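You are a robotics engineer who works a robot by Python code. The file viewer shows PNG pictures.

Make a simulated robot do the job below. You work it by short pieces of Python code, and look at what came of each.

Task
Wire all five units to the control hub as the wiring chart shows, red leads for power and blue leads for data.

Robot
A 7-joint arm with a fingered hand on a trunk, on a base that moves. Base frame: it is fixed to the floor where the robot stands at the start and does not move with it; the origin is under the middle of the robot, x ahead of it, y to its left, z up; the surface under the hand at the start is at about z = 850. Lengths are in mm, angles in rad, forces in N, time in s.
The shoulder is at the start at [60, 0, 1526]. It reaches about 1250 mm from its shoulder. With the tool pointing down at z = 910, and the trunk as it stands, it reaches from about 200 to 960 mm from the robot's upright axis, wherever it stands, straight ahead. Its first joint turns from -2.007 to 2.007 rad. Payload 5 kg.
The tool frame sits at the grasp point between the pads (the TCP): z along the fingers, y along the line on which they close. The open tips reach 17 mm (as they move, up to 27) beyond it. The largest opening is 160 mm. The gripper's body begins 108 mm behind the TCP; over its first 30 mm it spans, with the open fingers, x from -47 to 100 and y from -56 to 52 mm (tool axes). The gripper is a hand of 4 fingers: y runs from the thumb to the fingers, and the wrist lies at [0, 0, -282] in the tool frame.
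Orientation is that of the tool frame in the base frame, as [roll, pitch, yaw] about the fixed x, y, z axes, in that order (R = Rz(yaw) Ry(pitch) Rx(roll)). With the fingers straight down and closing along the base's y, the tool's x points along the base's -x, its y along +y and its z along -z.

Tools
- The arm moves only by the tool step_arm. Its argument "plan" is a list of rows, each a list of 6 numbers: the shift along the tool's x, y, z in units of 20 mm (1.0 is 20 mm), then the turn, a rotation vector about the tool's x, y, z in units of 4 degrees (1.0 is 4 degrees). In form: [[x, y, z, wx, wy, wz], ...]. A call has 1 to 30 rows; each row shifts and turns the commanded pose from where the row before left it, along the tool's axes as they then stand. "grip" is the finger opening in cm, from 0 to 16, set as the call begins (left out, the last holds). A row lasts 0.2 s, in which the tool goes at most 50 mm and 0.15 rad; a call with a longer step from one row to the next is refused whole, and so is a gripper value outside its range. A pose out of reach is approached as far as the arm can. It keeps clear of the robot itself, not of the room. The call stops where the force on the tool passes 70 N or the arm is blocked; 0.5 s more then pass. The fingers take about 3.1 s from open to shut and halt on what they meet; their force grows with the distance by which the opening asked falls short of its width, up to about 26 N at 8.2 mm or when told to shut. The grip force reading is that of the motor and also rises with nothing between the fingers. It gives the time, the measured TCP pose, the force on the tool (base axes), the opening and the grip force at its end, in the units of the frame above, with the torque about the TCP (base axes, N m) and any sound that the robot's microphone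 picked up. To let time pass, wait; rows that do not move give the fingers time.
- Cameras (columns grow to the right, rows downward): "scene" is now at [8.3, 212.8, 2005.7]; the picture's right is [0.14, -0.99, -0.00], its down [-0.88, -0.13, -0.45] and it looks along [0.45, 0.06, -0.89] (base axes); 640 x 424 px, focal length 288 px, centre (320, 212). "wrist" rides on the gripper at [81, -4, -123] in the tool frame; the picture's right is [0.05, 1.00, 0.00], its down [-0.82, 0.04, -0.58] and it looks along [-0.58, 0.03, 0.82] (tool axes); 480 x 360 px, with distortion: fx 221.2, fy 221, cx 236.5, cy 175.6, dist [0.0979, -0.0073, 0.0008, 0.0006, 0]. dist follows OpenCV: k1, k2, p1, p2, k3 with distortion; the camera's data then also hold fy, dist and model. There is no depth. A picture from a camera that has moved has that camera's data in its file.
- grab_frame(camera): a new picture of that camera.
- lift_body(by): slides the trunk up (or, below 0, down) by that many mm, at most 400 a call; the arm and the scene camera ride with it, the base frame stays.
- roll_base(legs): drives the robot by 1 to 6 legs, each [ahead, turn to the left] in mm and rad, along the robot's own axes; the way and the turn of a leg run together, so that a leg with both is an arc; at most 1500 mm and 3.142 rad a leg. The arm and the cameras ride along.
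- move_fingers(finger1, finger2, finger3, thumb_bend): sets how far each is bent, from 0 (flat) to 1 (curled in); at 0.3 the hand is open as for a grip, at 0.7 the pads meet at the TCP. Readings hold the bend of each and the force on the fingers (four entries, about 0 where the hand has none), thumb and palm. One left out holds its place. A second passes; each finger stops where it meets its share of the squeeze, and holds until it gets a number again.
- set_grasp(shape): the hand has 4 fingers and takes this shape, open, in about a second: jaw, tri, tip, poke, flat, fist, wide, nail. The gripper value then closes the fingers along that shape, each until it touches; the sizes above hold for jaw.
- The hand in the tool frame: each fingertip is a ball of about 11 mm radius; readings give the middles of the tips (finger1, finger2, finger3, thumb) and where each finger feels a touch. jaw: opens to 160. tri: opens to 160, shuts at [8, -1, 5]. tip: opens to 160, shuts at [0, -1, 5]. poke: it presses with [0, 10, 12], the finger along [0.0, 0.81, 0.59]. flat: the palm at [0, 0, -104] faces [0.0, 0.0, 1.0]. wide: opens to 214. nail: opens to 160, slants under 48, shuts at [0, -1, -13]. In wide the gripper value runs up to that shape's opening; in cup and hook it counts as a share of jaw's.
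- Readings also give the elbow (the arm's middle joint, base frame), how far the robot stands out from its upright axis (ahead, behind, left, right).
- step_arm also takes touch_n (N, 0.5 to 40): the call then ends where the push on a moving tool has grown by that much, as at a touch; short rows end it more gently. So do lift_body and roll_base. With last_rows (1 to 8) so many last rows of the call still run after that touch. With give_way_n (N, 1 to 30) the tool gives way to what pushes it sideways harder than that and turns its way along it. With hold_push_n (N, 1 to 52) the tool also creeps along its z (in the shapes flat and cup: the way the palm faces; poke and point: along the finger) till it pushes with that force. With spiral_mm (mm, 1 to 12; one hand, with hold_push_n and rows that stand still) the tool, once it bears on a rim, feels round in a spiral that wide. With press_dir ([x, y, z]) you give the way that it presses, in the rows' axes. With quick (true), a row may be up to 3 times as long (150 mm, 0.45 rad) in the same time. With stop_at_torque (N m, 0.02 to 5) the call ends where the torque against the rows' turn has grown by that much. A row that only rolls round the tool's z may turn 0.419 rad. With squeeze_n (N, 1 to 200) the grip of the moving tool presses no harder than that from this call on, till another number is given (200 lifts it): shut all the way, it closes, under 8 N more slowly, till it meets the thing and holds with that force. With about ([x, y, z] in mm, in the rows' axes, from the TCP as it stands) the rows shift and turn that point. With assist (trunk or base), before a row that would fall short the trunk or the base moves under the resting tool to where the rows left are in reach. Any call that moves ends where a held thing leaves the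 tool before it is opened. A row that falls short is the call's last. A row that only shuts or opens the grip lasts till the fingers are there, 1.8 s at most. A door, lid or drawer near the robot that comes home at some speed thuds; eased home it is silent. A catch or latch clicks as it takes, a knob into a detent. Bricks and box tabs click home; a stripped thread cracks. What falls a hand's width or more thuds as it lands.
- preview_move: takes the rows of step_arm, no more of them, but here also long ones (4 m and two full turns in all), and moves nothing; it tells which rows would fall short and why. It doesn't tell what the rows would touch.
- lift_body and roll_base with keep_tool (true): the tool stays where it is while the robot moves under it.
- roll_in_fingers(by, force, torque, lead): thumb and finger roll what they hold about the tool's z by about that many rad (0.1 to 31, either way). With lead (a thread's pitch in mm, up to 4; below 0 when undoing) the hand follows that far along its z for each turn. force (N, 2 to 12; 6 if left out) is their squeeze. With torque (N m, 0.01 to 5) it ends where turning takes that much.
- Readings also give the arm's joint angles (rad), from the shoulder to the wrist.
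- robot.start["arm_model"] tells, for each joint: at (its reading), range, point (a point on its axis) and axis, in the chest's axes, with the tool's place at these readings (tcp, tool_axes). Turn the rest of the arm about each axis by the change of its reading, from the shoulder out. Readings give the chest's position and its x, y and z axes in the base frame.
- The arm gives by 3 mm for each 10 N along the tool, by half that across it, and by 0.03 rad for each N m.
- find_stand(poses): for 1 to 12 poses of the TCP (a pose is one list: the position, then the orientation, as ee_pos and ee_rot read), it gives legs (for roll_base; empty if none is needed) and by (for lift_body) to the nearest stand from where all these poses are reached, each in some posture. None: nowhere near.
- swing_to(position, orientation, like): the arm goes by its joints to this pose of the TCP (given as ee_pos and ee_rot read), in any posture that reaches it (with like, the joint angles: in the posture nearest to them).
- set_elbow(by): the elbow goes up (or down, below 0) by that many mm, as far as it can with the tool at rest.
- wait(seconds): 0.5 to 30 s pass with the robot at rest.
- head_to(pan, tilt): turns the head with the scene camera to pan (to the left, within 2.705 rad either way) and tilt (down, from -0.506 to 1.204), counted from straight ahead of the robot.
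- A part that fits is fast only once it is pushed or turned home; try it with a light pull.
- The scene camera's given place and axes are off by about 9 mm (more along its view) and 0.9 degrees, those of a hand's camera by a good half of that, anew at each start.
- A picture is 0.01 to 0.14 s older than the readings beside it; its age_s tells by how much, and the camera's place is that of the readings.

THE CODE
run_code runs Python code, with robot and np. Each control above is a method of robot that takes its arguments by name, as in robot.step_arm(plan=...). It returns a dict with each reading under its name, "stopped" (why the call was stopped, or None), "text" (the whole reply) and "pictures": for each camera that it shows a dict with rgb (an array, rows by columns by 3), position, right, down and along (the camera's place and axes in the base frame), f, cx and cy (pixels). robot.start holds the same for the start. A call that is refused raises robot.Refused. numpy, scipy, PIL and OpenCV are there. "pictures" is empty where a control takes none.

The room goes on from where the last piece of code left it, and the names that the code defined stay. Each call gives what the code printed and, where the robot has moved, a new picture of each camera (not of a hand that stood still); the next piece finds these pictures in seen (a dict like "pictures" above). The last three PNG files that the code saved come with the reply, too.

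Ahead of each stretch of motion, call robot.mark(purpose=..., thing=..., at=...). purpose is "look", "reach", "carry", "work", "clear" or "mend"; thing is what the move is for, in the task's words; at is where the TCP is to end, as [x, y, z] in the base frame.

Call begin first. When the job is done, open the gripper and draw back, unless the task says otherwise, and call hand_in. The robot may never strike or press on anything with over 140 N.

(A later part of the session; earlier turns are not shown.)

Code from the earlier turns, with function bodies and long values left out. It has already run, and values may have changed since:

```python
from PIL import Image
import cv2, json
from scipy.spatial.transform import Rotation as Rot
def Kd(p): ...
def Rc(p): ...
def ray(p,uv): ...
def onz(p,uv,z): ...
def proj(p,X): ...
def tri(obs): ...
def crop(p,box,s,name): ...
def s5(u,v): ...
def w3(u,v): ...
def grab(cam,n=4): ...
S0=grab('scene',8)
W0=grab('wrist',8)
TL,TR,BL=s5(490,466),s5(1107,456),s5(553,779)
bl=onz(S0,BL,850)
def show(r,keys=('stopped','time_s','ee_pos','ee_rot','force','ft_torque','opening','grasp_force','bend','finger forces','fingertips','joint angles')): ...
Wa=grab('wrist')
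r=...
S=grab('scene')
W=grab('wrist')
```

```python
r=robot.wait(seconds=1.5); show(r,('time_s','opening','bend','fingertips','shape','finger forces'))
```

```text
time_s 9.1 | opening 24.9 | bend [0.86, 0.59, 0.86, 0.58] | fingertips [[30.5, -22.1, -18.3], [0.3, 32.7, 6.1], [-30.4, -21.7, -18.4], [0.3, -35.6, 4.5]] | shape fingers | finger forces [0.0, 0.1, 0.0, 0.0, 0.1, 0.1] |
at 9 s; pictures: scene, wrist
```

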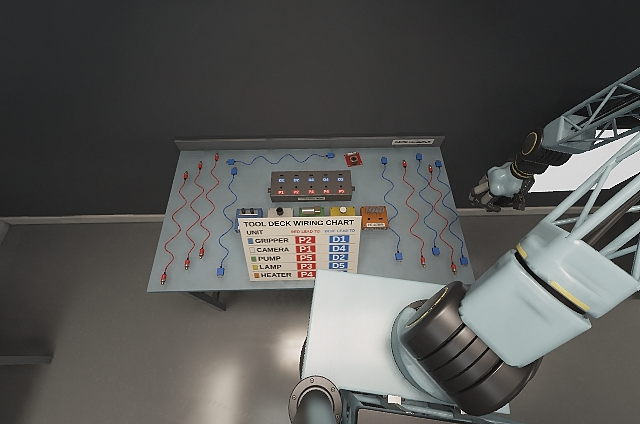

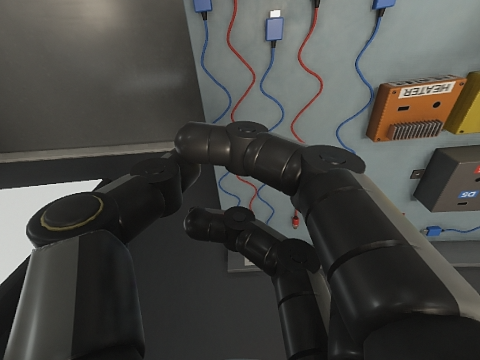

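```python
r=robot.wait(seconds=2.5); show(r,('time_s','opening','bend','fingertips','shape','finger forces'))
S=grab('scene');W=grab('wrist')
crop(W,(0,0,480,360),3,'w1.png')
```

```text
time_s 11.6 | opening 50.2 | bend [1.0, 0.59, 1.0, 0.38] | fingertips [[29.8, -24.9, -51.8], [0.3, 32.7, 6.1], [-30.3, -25.4, -53.1], [0.3, -35.6, 4.5]] | shape fingers | finger forces [0.0, 0.0, 0.0, 0.1, 0.1, 0.1] |
at 12 s; pictures: scene, wrist, w1.png
```

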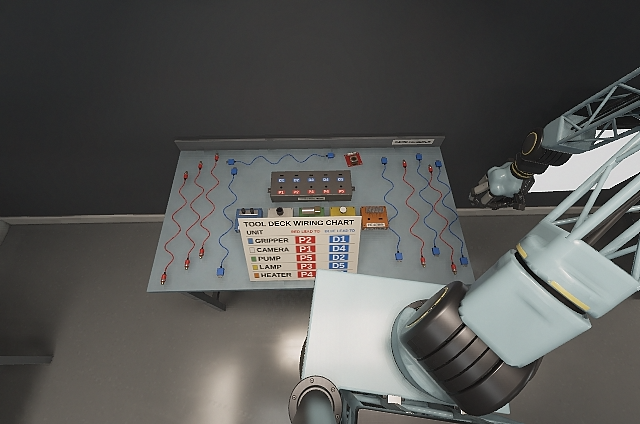

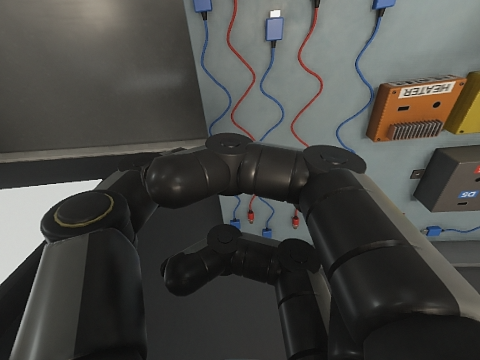

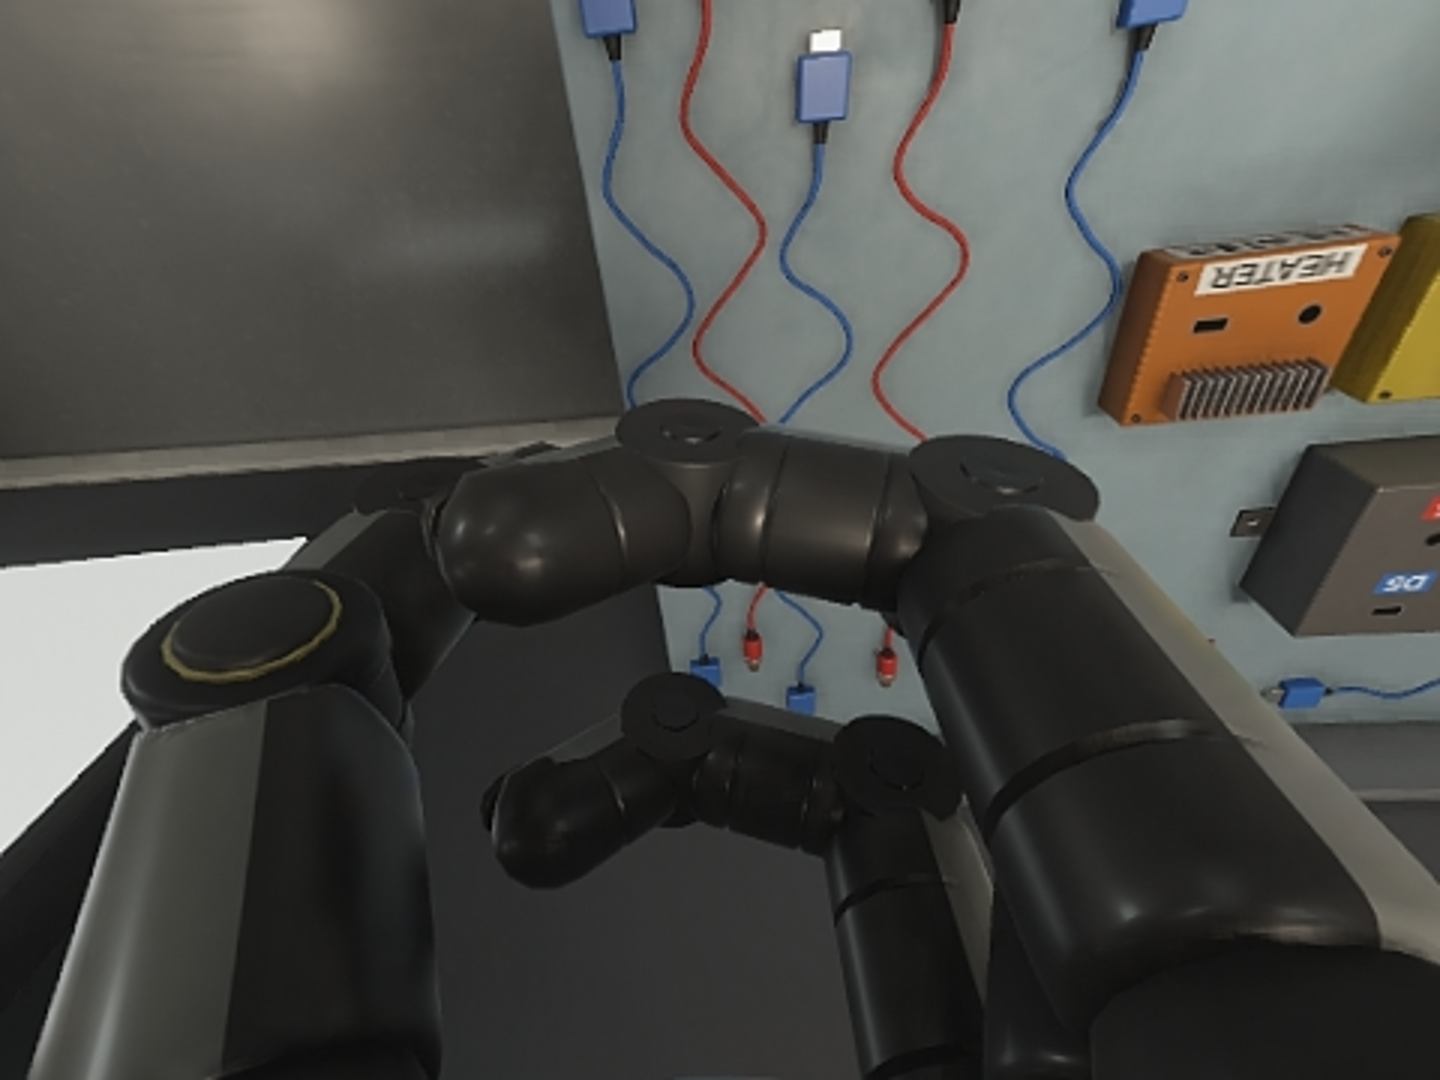

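```python
from scipy.spatial.transform import Slerp
from scipy.interpolate import CubicSpline, PchipInterpolator
import time
ST={'r':r}
def Rof(r): return Rot.from_euler('xyz',r['ee_rot']).as_matrix()
def cur(): return np.array(ST['r']['ee_pos'],float),Rof(ST['r'])
def rv(v): return Rot.from_rotvec(v).as_matrix()
def lg(R): return Rot.from_matrix(R).as_rotvec()
def rows_from(poses,p0,R0):
    rows=[]
    for p,R in poses:
        rows.append(list(R0.T@(p-p0)/20)+list(lg(R0.T@R)/np.radians(4))); p0,R0=p,R
    return [[float(x) for x in q] for q in rows]
def path(wps,v=40,w=0.13,p0=None,R0=None,ease=True):
    if p0 is None: p0,R0=cur()
    P=[p0]+[np.array(a,float) for a,b in wps]; Rs=[R0]+[b for a,b in wps]
    s=[0]
    for i in range(1,len(P)): s.append(s[-1]+max(np.linalg.norm(P[i]-P[i-1])/v,np.linalg.norm(lg(Rs[i-1].T@Rs[i]))/w,1e-3))
    s=np.array(s); f=PchipInterpolator(s,np.array(P)); sl=Slerp(s,Rot.from_matrix(np.array(Rs)))
    n=int(np.ceil(s[-1]))+(1 if ease and s[-1]>1 else 0)
    while True:
        wt=np.ones(n)
        if ease and n>2: wt[0]=.5; wt[-1]=.4
        t=np.minimum(np.cumsum(wt)/wt.sum()*s[-1],s[-1])
        poses=[(f(x),sl(x).as_matrix()) for x in t]
        rows=rows_from(poses,p0,R0); a=np.array(rows)
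        if np.linalg.norm(a[:,:3],axis=1).max()*20<49.5 and np.linalg.norm(a[:,3:],axis=1).max()*np.radians(4)<0.148: return rows,poses
        n+=1
def step(rows,**kw):
    r=robot.step_arm(plan=rows,**kw); ST['r']=r; return r
def go(wps,v=40,w=0.13,**kw):
    rows,_=path(wps,v,w)
    while rows:
        r=step(rows[:30],**kw); rows=rows[30:]; kw.pop('grip',None)
        if r['stopped']: print('STOPPED',r['stopped']); break
    return r
# nominal camera mount
p_,R_=np.array(robot.start['ee_pos']),Rof(robot.start)
CN_t=R_.T@(W0['position']-p_); CN_R=R_.T@Rc(W0); u,_,vt=np.linalg.svd(CN_R); CN_R=u@vt
print(CN_t,CN_R)
VIEWS={}
def view(name,n=4):
    p=grab('wrist',n); p['tp'],p['tR']=cur(); p['tips']=np.array(ST['r']['fingertips']); p['opening']=ST['r']['opening']; VIEWS[name]=p; return p
W0['tp'],W0['tR']=p_,R_; VIEWS['w0']=W0
Wa['tp'],Wa['tR']=p_,R_; VIEWS['wa']=Wa
ANG=np.radians(9.5)
Dv=np.array([np.cos(ANG),np.sin(ANG),0]);Tv=np.array([-np.sin(ANG),np.cos(ANG),0]);Zv=np.array([0,0,1.])
def dt(X): X=np.array(X); return np.stack([X@Dv,X@Tv,X@Zv],-1)
def B(d,t,z): return d*Dv+t*Tv+z*Zv
def ori(yaw,lean):
    # yaw (deg, bench frame): heading away from the camera side; lean>0: fingers point along that heading
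    return rv(Zv*(ANG+np.radians(yaw)))@rv(np.array([0,-np.radians(lean),0]))@np.diag([-1,1,-1.])
PL=dict(L1=((118,768),(229,256)),L2=((236,688),(302,206)),L3=((308,635),(384,162)),L4=((403,735),(470,231)),BK=((455,184),(953,152)),
 R1=((1295,657),(1221,177)),R2=((1415,678),(1324,195)),R3=((1478,630),(1395,160)),R4=((1570,714),(1452,220)),R5=((1619,679),(1492,193)))
for k,(a,b) in PL.items(): print(k,dt(onz(S0,s5(*a),860)),dt(onz(S0,s5(*b),860)))
for n,uv in dict(FL=(37,833),BL=(205,130),BR=(1500,112),FR=(1672,790)).items(): print(n,dt(onz(S0,s5(*uv),850)))
print('wall',dt(onz(S0,(100,222),0)),dt(onz(S0,(500,214),0)))
print('chart',dt(onz(S0,TL,1105)),dt(onz(S0,TR,1105)),dt(bl))
print('heater',dt(onz(W0,w3(1210,325),885)),dt(onz(W0,w3(1309,314),885)))
for n,uv in dict(P1=(706,312),P5=(1005,307),D1=(708,252),D5=(1002,247)).items(): print(n,dt(onz(S0,s5(*uv),910)))
print('tcp',dt(p_))
```

```text
[  79.5    -3.16 -122.91] [[ 0.05 -0.82 -0.58]
 [ 1.    0.04  0.03]
 [ 0.   -0.58  0.82]]
L1 [344.76 828.89 860.  ] [835.98 832.21 860.  ]
L2 [408.72 746.76 860.  ] [892.85 772.15 860.  ]
L3 [453.08 695.11 860.  ] [944.29 699.77 860.  ]
L4 [366.06 604.55 860.  ] [859.3  605.46 860.  ]
BK [915.65 626.4  860.  ] [942.78 136.32 860.  ]
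R1 [ 413.77 -125.92  860.  ] [ 905.62 -126.02  860.  ]
R2 [ 393.41 -222.    860.  ] [ 881.47 -223.89  860.  ]
R3 [ 433.45 -282.39  860.  ] [ 922.13 -300.88  860.  ]
R4 [ 360.15 -342.44  860.  ] [ 848.84 -343.03  860.  ]
R5 [ 388.44 -389.67  860.  ] [ 879.82 -388.47  860.  ]
FL [297.04 886.84 850.  ]
BL [996.98 890.56 850.  ]
BR [ 987.71 -423.12  850.  ]
FR [ 299.01 -414.33  850.  ]
wall [1018.49 1875.64    0.  ] [ 1011.18 -1217.81     0.  ]
chart [ 486.1  484.6 1105. ] [ 483.3    55.07 1105.  ] [329.87 482.67 850.  ]
heater [572.32 -82.55 885.  ] [573.63 -32.79 885.  ]
P1 [730.59 367.44 910.  ]
P5 [729.26  99.93 910.  ]
D1 [795.02 368.01 910.  ]
D5 [793.91  99.   910.  ]
tcp [ 480.68 -364.84 1162.6 ]
at 12 s; pictures: none, as the robot has not moved
```

```python
robot.mark(purpose='reach',thing='blue lead, far plug',at=list(B(905,-126,865)))
r=go([(B(620,-110,1030),ori(0,-15))],v=30,grip=4.6); show(r); print(r['shape'])
if r['shape']!='tip' or r['bend'][0]>0.1:
    r=robot.wait(seconds=1.5); ST['r']=r; show(r); print(r['shape'])
V=view('a1'); crop(V,(0,0,480,360),3,'w1.png')
print(B(620,-110,1030),V['tR'].T@(V['position']-V['tp']))
```

```text
stopped None | time_s 14.3 | ee_pos [632.7, -5.7, 1033.2] | ee_rot [-3.138, -0.261, -2.978] | force [0.1, 0.8, 1.2] | ft_torque [0.01, 0.01, 0.0] | opening 46.6 | grasp_force 0.1 | bend [0.02, 0.59, 0.02, 0.58] | finger forces [0.0, 0.0, 0.0, 0.1, 0.0, 0.0] | fingertips [[30.0, 125.4, -14.5], [0.3, 32.7, 6.1], [-29.8, 123.5, -14.2], [0.3, -35.6, 4.5]] | joint angles [0.148, 1.084, 0.208, 1.754, -0.419, 0.616, -1.384] | 
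tip
[ 629.65   -6.16 1030.  ] [  82.93   -2.89 -120.78]
at 14 s; pictures: scene, wrist, w1.png
```

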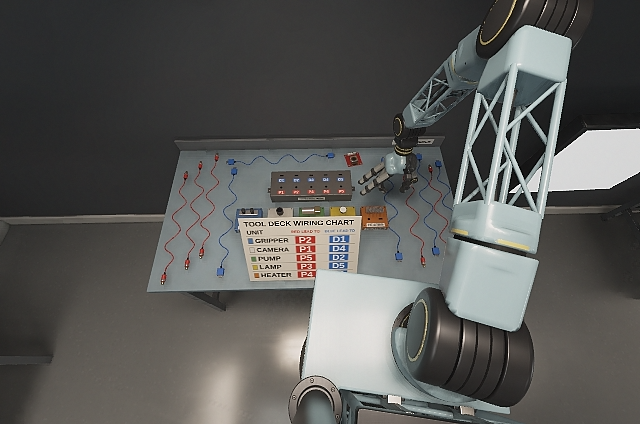

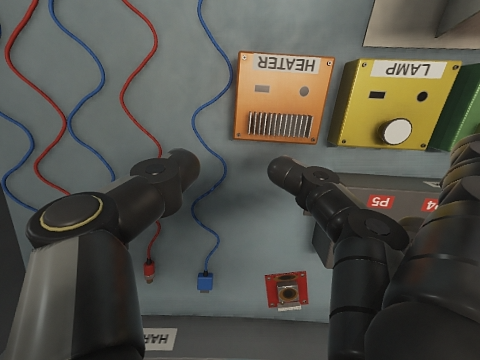

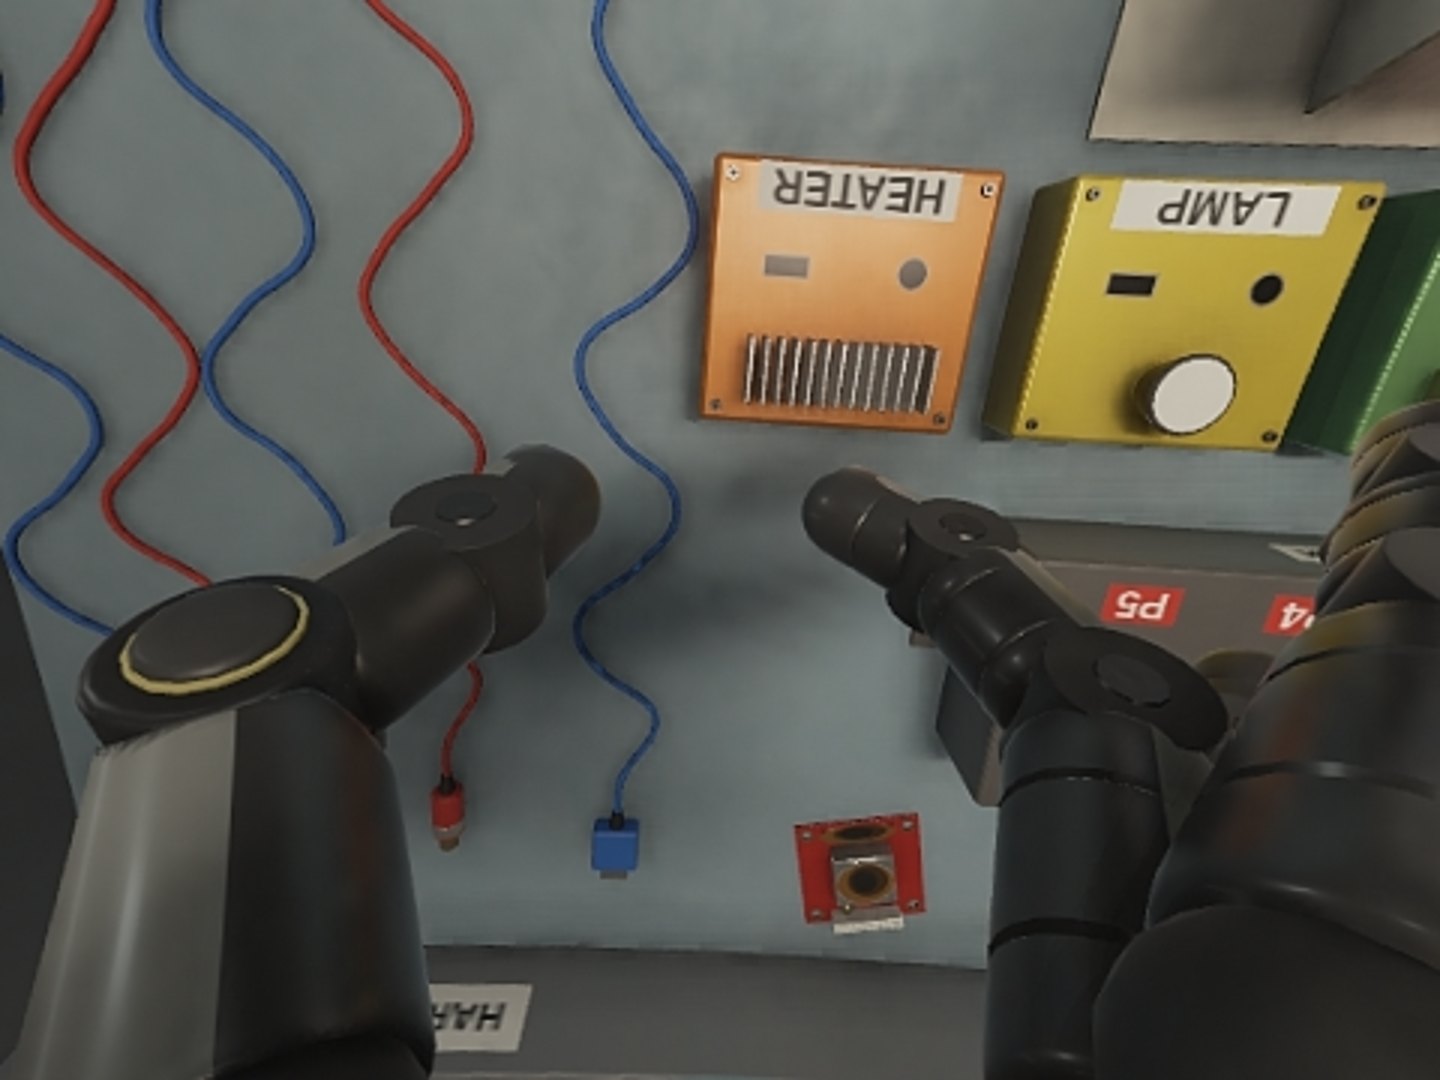

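```python
def unit(v): return np.array(v)/np.linalg.norm(v)
Rt0=np.array(robot.start['arm_model']['tool_axes']).T
u,_,vt=np.linalg.svd(Rt0.T@Rc(W0)); CN_R=u@vt; CN_t=np.array([81.1,-3.7,-123.])
def toolpose(p):
    u,_,vt=np.linalg.svd(Rc(p)@CN_R.T); R=u@vt
    return np.array(p['position'])-R@CN_t,R
print(toolpose(V)[0],Rot.from_matrix(toolpose(V)[1]).as_euler('xyz')*57.3,Rot.from_matrix(ori(0,-15)).as_euler('xyz')*57.3)
for i in range(3): print(robot.grab_frame(camera='wrist')['pictures']['wrist']['position'])
A1=V
for n,a,b in [('hD',(1210,325),(786,266)),('hP',(1309,314),(912,273)),('screw FR',(1183,276),(733,172)),('screw FL',(1385,252),(988,189)),('screw BR',(1136,417),(715,404)),('lamp screw BR',(1385,395),(1031,425)),('blue far',(992,676),(615,848)),('red far',(886,662),(448,805)),('fin top FR',(1186,373),(751,336)),('fin top BR',(1177,419),(746,403)),('fin top FL',(1328,364),(940,347))]:
    X,e=tri([(W0,w3(*a)),(A1,w3(*b))]); print(n,dt(X),e)
X,e=tri([(S0,TR),(A1,w3(1090,137))]); print('chart TR',dt(X),e)
crop(A1,(220,30,480,170),6,'w1.png'); crop(A1,(130,240,330,320),8,'w2.png')
```

```text
[ 630.29   -5.4  1031.53] [-179.7   -14.95 -170.48] [ 180.01  -15.   -170.51]
[ 584.8  -16.1 1171.3]
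[ 584.8  -16.1 1171.3]
[ 584.8  -16.1 1171.3]
hD [569.42 -82.53 887.45] [array([ 1.5, -1.2]), array([-1.5,  1.8])]
hP [570.15 -33.77 888.94] [array([ 2. , -1.3]), array([-2. ,  1.8])]
screw FR [ 538.82 -105.43  887.64] [array([ 1.6, -1.3]), array([-1.5,  2. ])]
screw FL [541.2  -11.73 890.45] [array([ 2.4, -1.3]), array([-2.3,  1.9])]
screw BR [ 624.56 -107.24  886.4 ] [array([ 1. , -1.1]), array([-1.1,  1.6])]
lamp screw BR [626.87  24.85 890.32] [array([ 1.9, -1. ]), array([-1.9,  1.4])]
blue far [ 900.11 -151.31  853.42] [array([-0. , -0.2]), array([-0.1,  0.3])]
red far [ 869.94 -247.6   854.85] [array([ 0. , -0.4]), array([-0.2,  0.7])]
fin top FR [594.27 -93.94 896.79] [array([ 0.5, -0.5]), array([-0.6,  0.7])]
fin top BR [619.93 -94.84 903.88] [array([ 0.7, -0.8]), array([-0.8,  1.1])]
fin top FL [596.48 -21.85 900.45] [array([ 2.1, -1.3]), array([-2.1,  1.9])]
chart TR [545.9   13.58 943.29] [array([3.8, 3.5]), array([15. , 18.2])]
at 14 s; pictures: w1.png, w2.png
```

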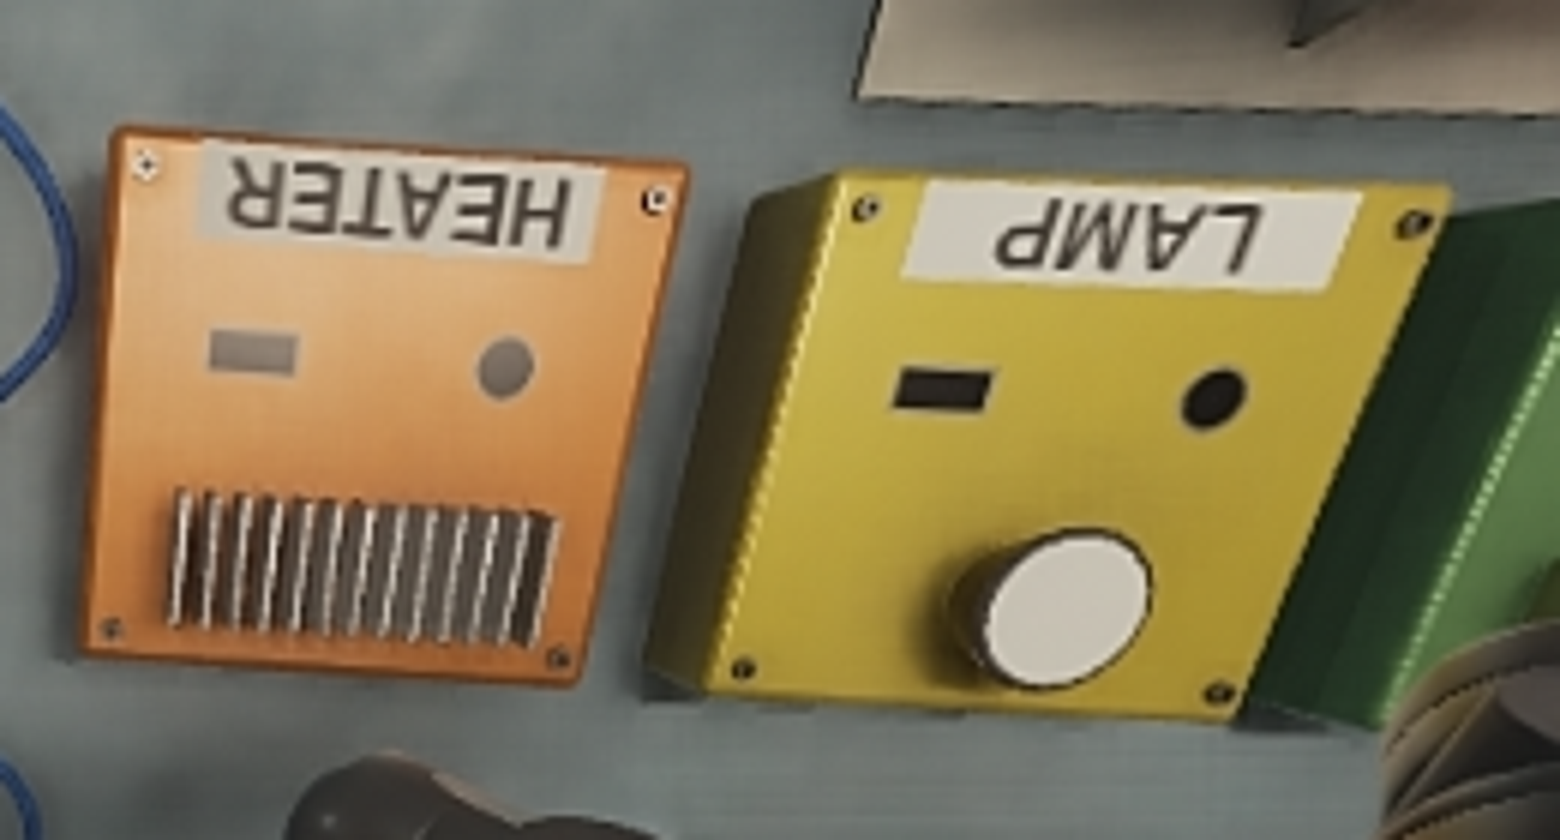

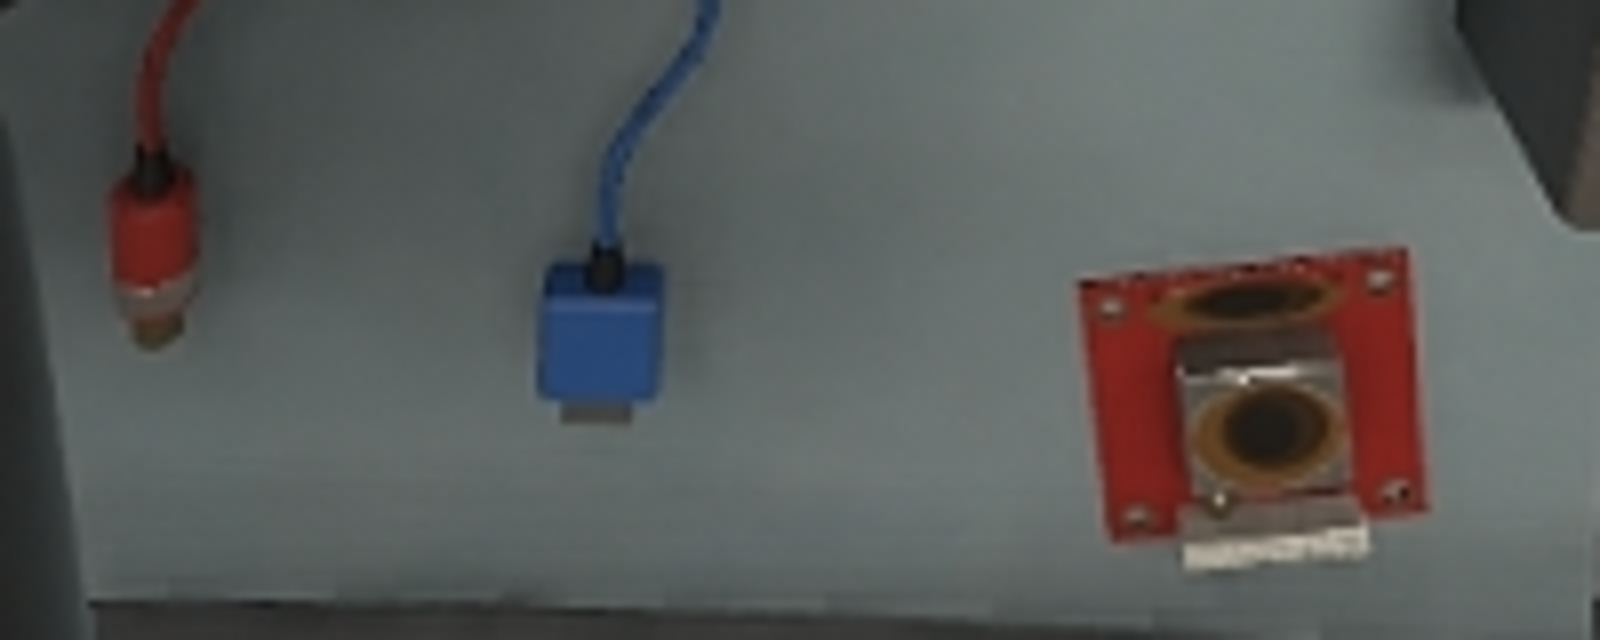

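```python
def cur_cam():
    p=robot.grab_frame(camera='wrist')['pictures']['wrist']; return toolpose(p)
ST['cmd']=None
def cur():
    return ST['cmd'] if ST['cmd'] is not None else cur_cam()
def step(rows,**kw):
    p,R=cur()
    r=robot.step_arm(plan=rows,**kw); ST['r']=r
    for q in rows:
        p=p+R@np.array(q[:3])*20; R=R@rv(np.array(q[3:])*np.radians(4))
    ST['want']=(p,R); ST['cmd']=None
    return r
def err():
    p,R=cur_cam(); pw,Rw=ST['want']; return dt(p-pw),np.degrees(dt(lg(R@Rw.T)))
def view(name,n=4):
    p=grab('wrist',n); p['tp'],p['tR']=toolpose(p); p['tips']=np.array(ST['r']['fingertips']); p['opening']=ST['r']['opening']; VIEWS[name]=p; return p
for k,p in VIEWS.items(): p['tp'],p['tR']=toolpose(p)
PC=np.array([0,-1.4,5.3])
def at(X,R,c=None): return (np.array(X,float)-R@(PC if c is None else c),R)
r=go([at(B(880,-151,950),ori(0,20))],v=35); show(r); print(err())
V=view('a2'); crop(V,(0,0,480,360),3,'w1.png')
```

```text
stopped None | time_s 16.5 | ee_pos [890.3, -3.5, 955.4] | ee_rot [3.138, 0.346, -2.983] | force [-0.8, 0.6, -0.5] | ft_torque [-0.02, 0.01, -0.02] | opening 46.6 | grasp_force 0.1 | bend [0.02, 0.59, 0.01, 0.58] | finger forces [0.0, 0.1, 0.0, 0.1, 0.1, 0.0] | fingertips [[30.0, 125.4, -14.5], [0.3, 32.7, 6.1], [-29.3, 124.4, -15.0], [0.3, -35.6, 4.5]] | joint angles [0.138, 1.318, 0.169, 1.374, -0.504, 0.138, -1.363] | 
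(array([-0.84, -0.87, -0.4 ]), array([ 0.19,  0.19, -0.35]))
at 17 s; pictures: scene, wrist, w1.png
```

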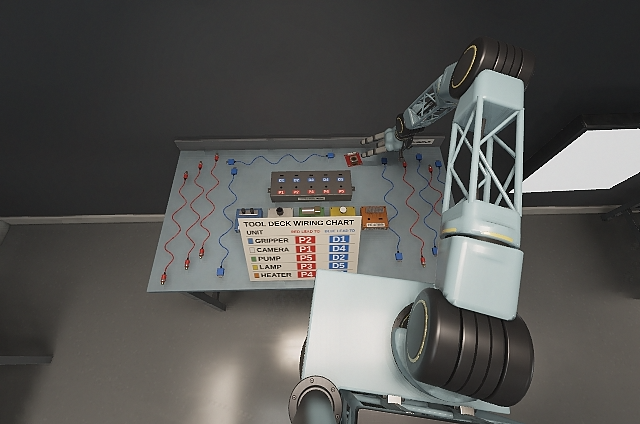

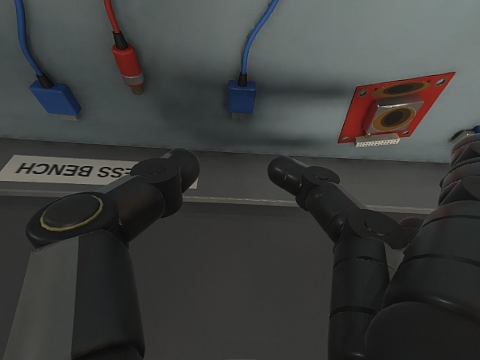

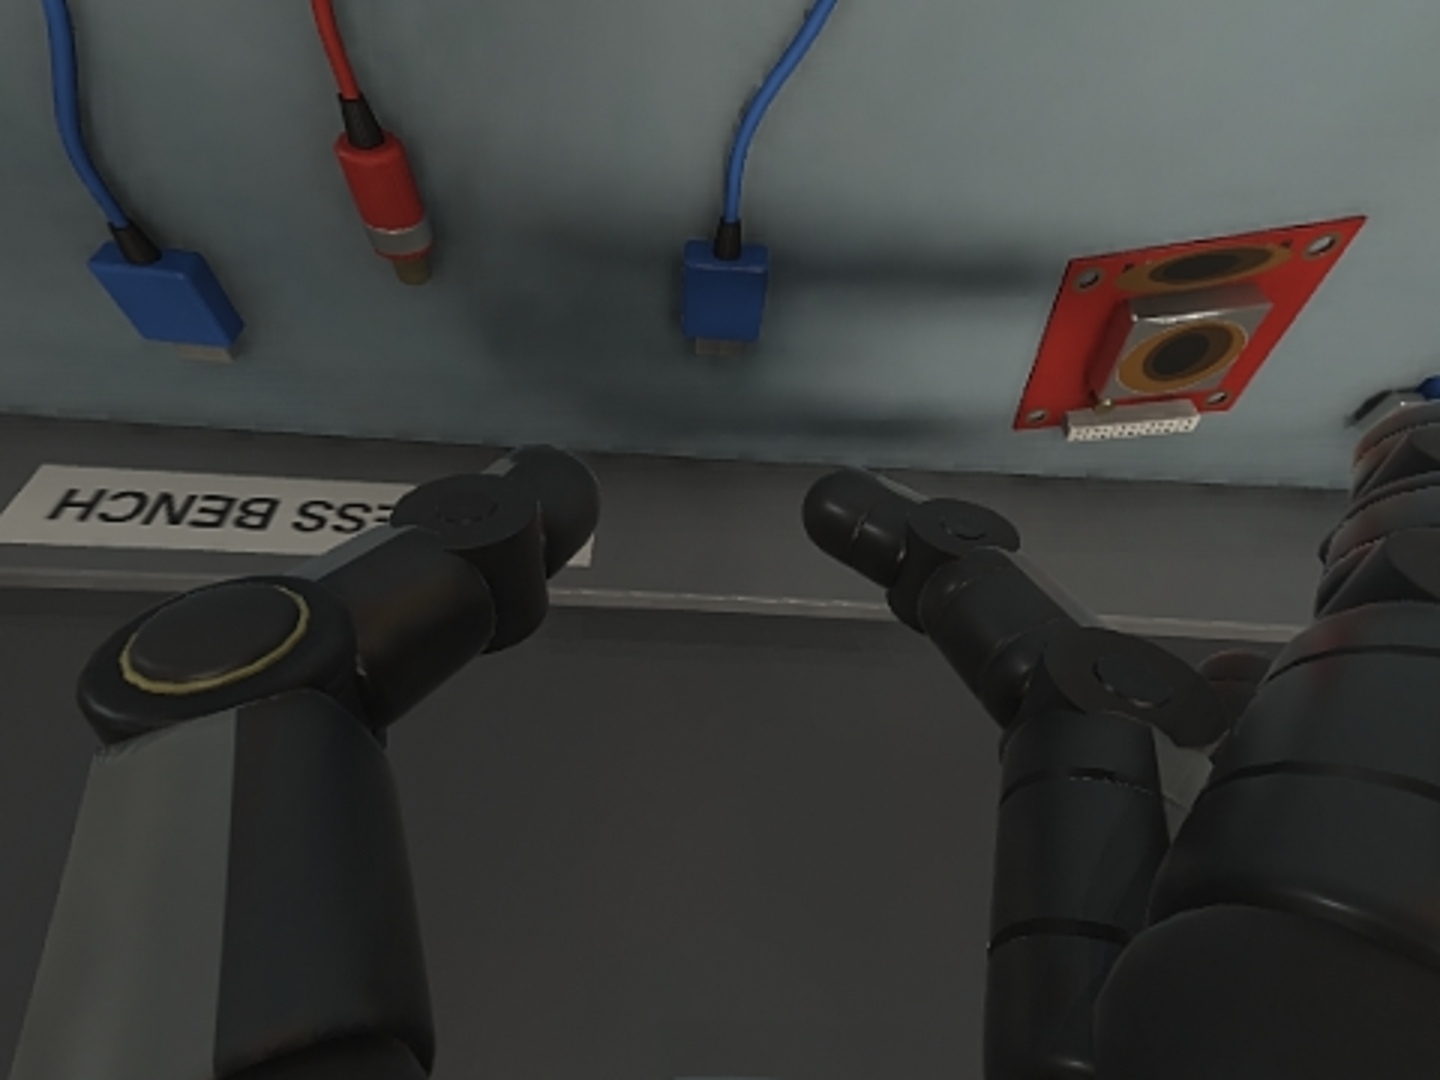

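```python
def gcrop(p,box,s,name=None,gam=0.7,tick=10):
    x0,y0,x1,y1=[int(round(v)) for v in box]
    im=p['rgb'] if isinstance(p,dict) else p
    im=np.pad(im,((100,100),(100,100),(0,0)))[y0+100:y1+100,x0+100:x1+100]
    im=cv2.resize(im,None,fx=s,fy=s,interpolation=cv2.INTER_CUBIC)
    im=(255*np.clip((im/255.)**gam*1.1,0,1)).astype(np.uint8).copy()
    if tick:
        for x in range((x0//tick+1)*tick,x1,tick):
            X=int((x-x0+.5)*s); cv2.line(im,(X,0),(X,8),(255,255,0),1); cv2.putText(im,str(x),(X-14,22),0,.42,(255,255,0),1)
        for y in range((y0//tick+1)*tick,y1,tick):
            Y=int((y-y0+.5)*s); cv2.line(im,(0,Y),(8,Y),(255,255,0),1); cv2.putText(im,str(y),(10,Y+4),0,.42,(255,255,0),1)
    if name: Image.fromarray(im).save(name)
    return im
A2=V
gcrop(A2,(20,20,280,130),6,'w1.png'); gcrop(A2,(320,60,480,160),10,'w2.png');gcrop(A1,(130,240,330,320),8,'w3.png')
```

```text
at 17 s; pictures: w1.png, w2.png, w3.png
```

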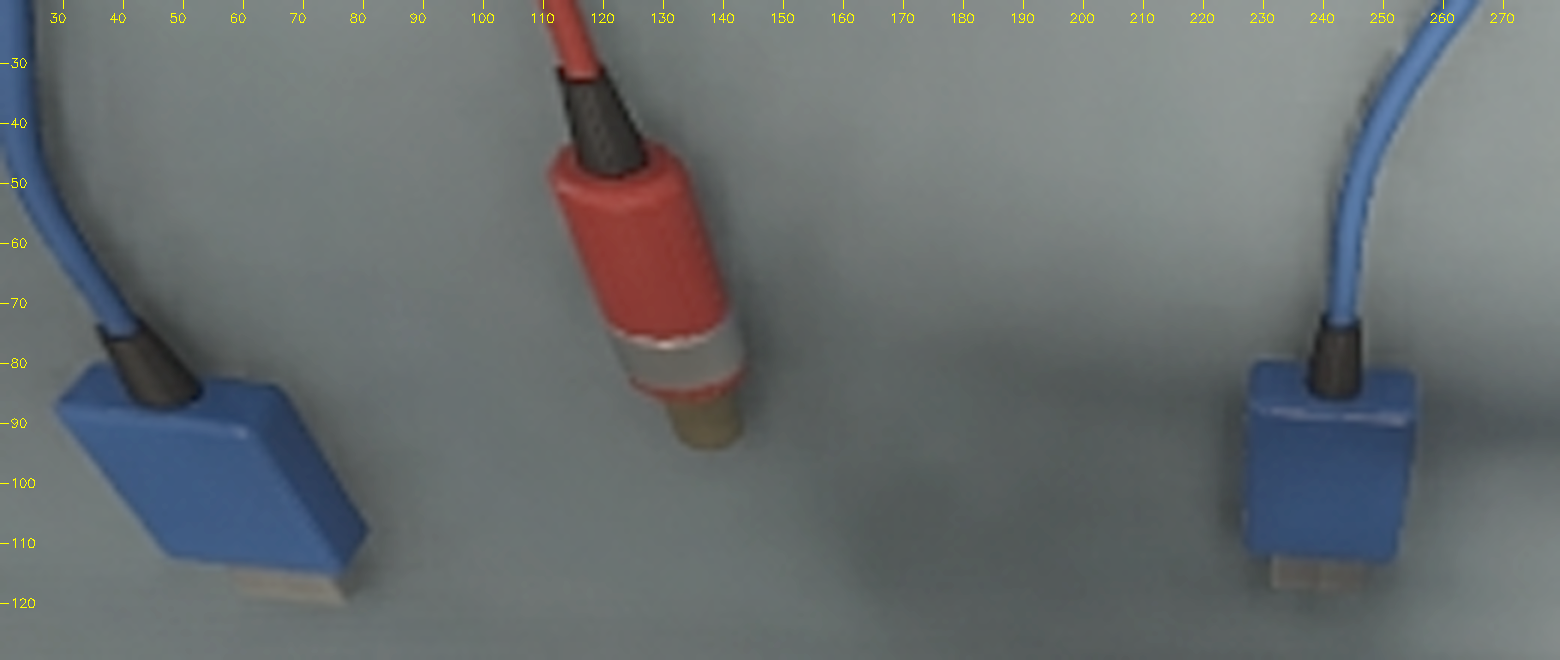

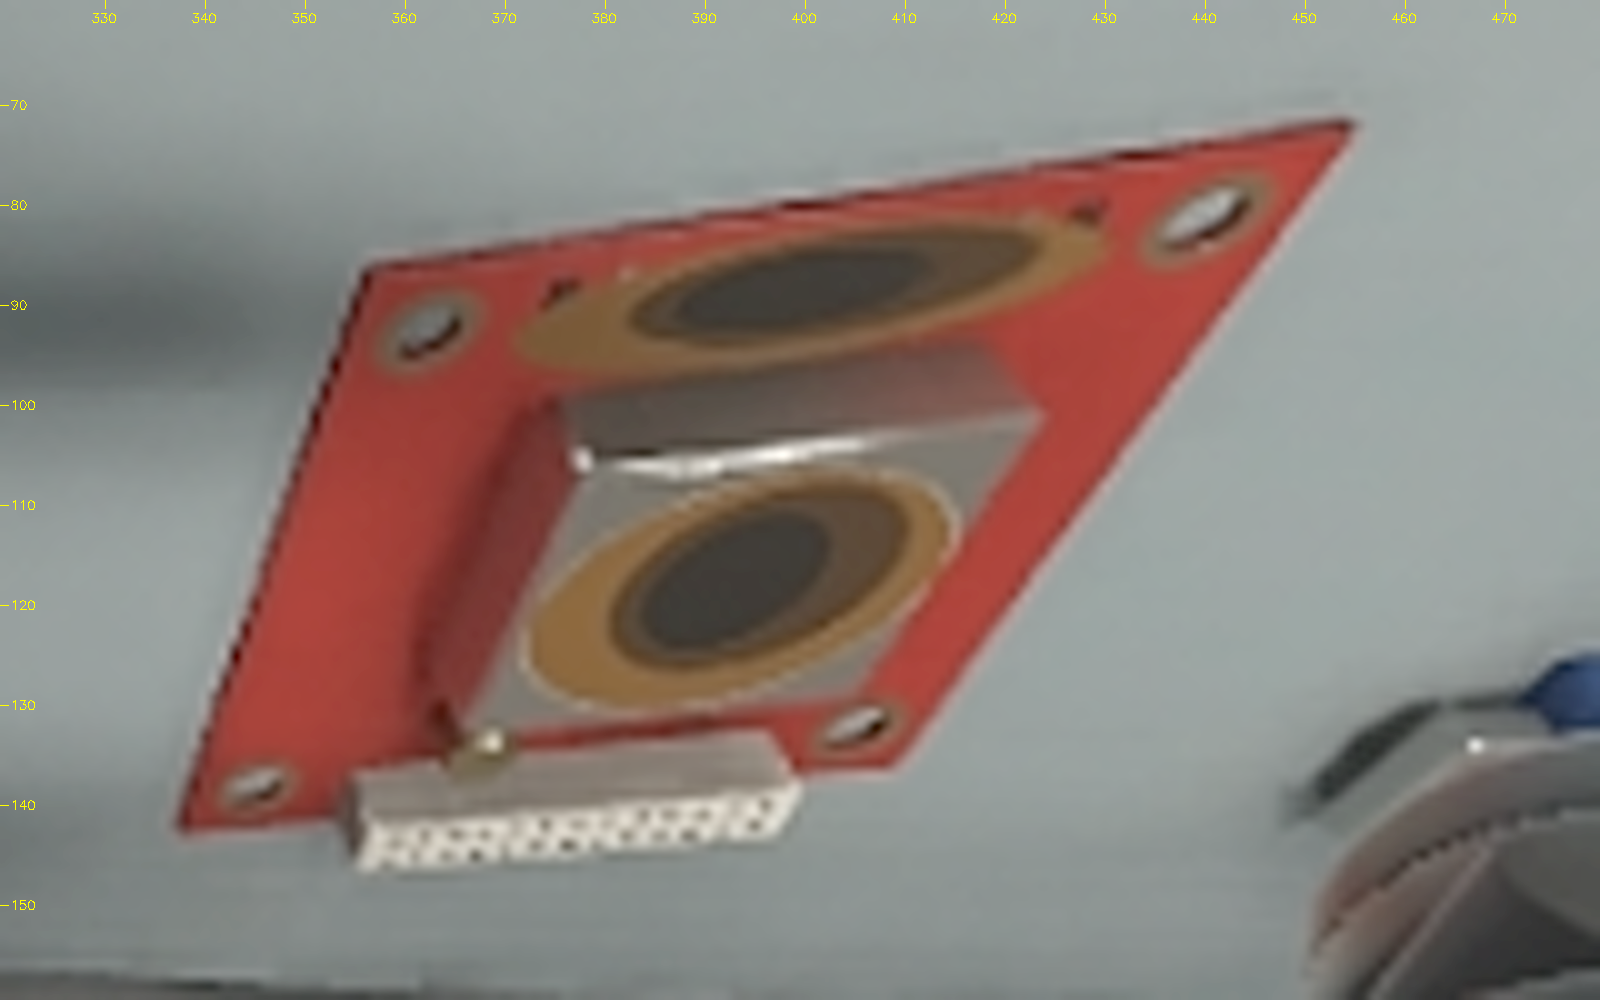

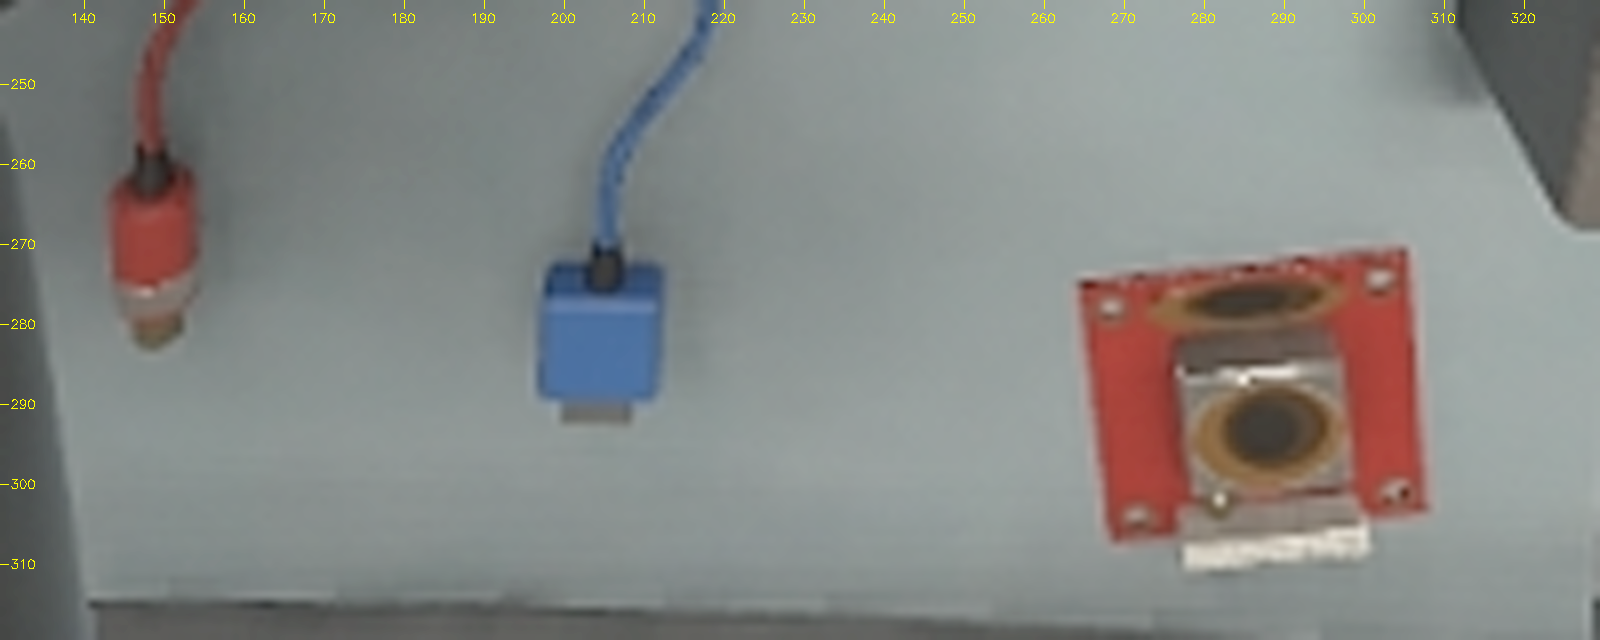

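```python
gcrop(A1,(150,135,320,205),9,'w1.png')
a=gcrop(W0,(360,65,480,150),10); b=gcrop(W0,(220,195,340,280),10); Image.fromarray(np.vstack([a,b])).save('w2.png')
gcrop(A1,(225,40,470,160),7,'w3.png')
print(W['rgb'].shape, W.keys())
```

```text
(360, 480, 3) dict_keys(['position', 'right', 'down', 'along', 'f', 'cx', 'cy', 'fy', 'dist', 'model', 'age_s', 'rgb'])
at 17 s; pictures: w1.png, w2.png, w3.png
```

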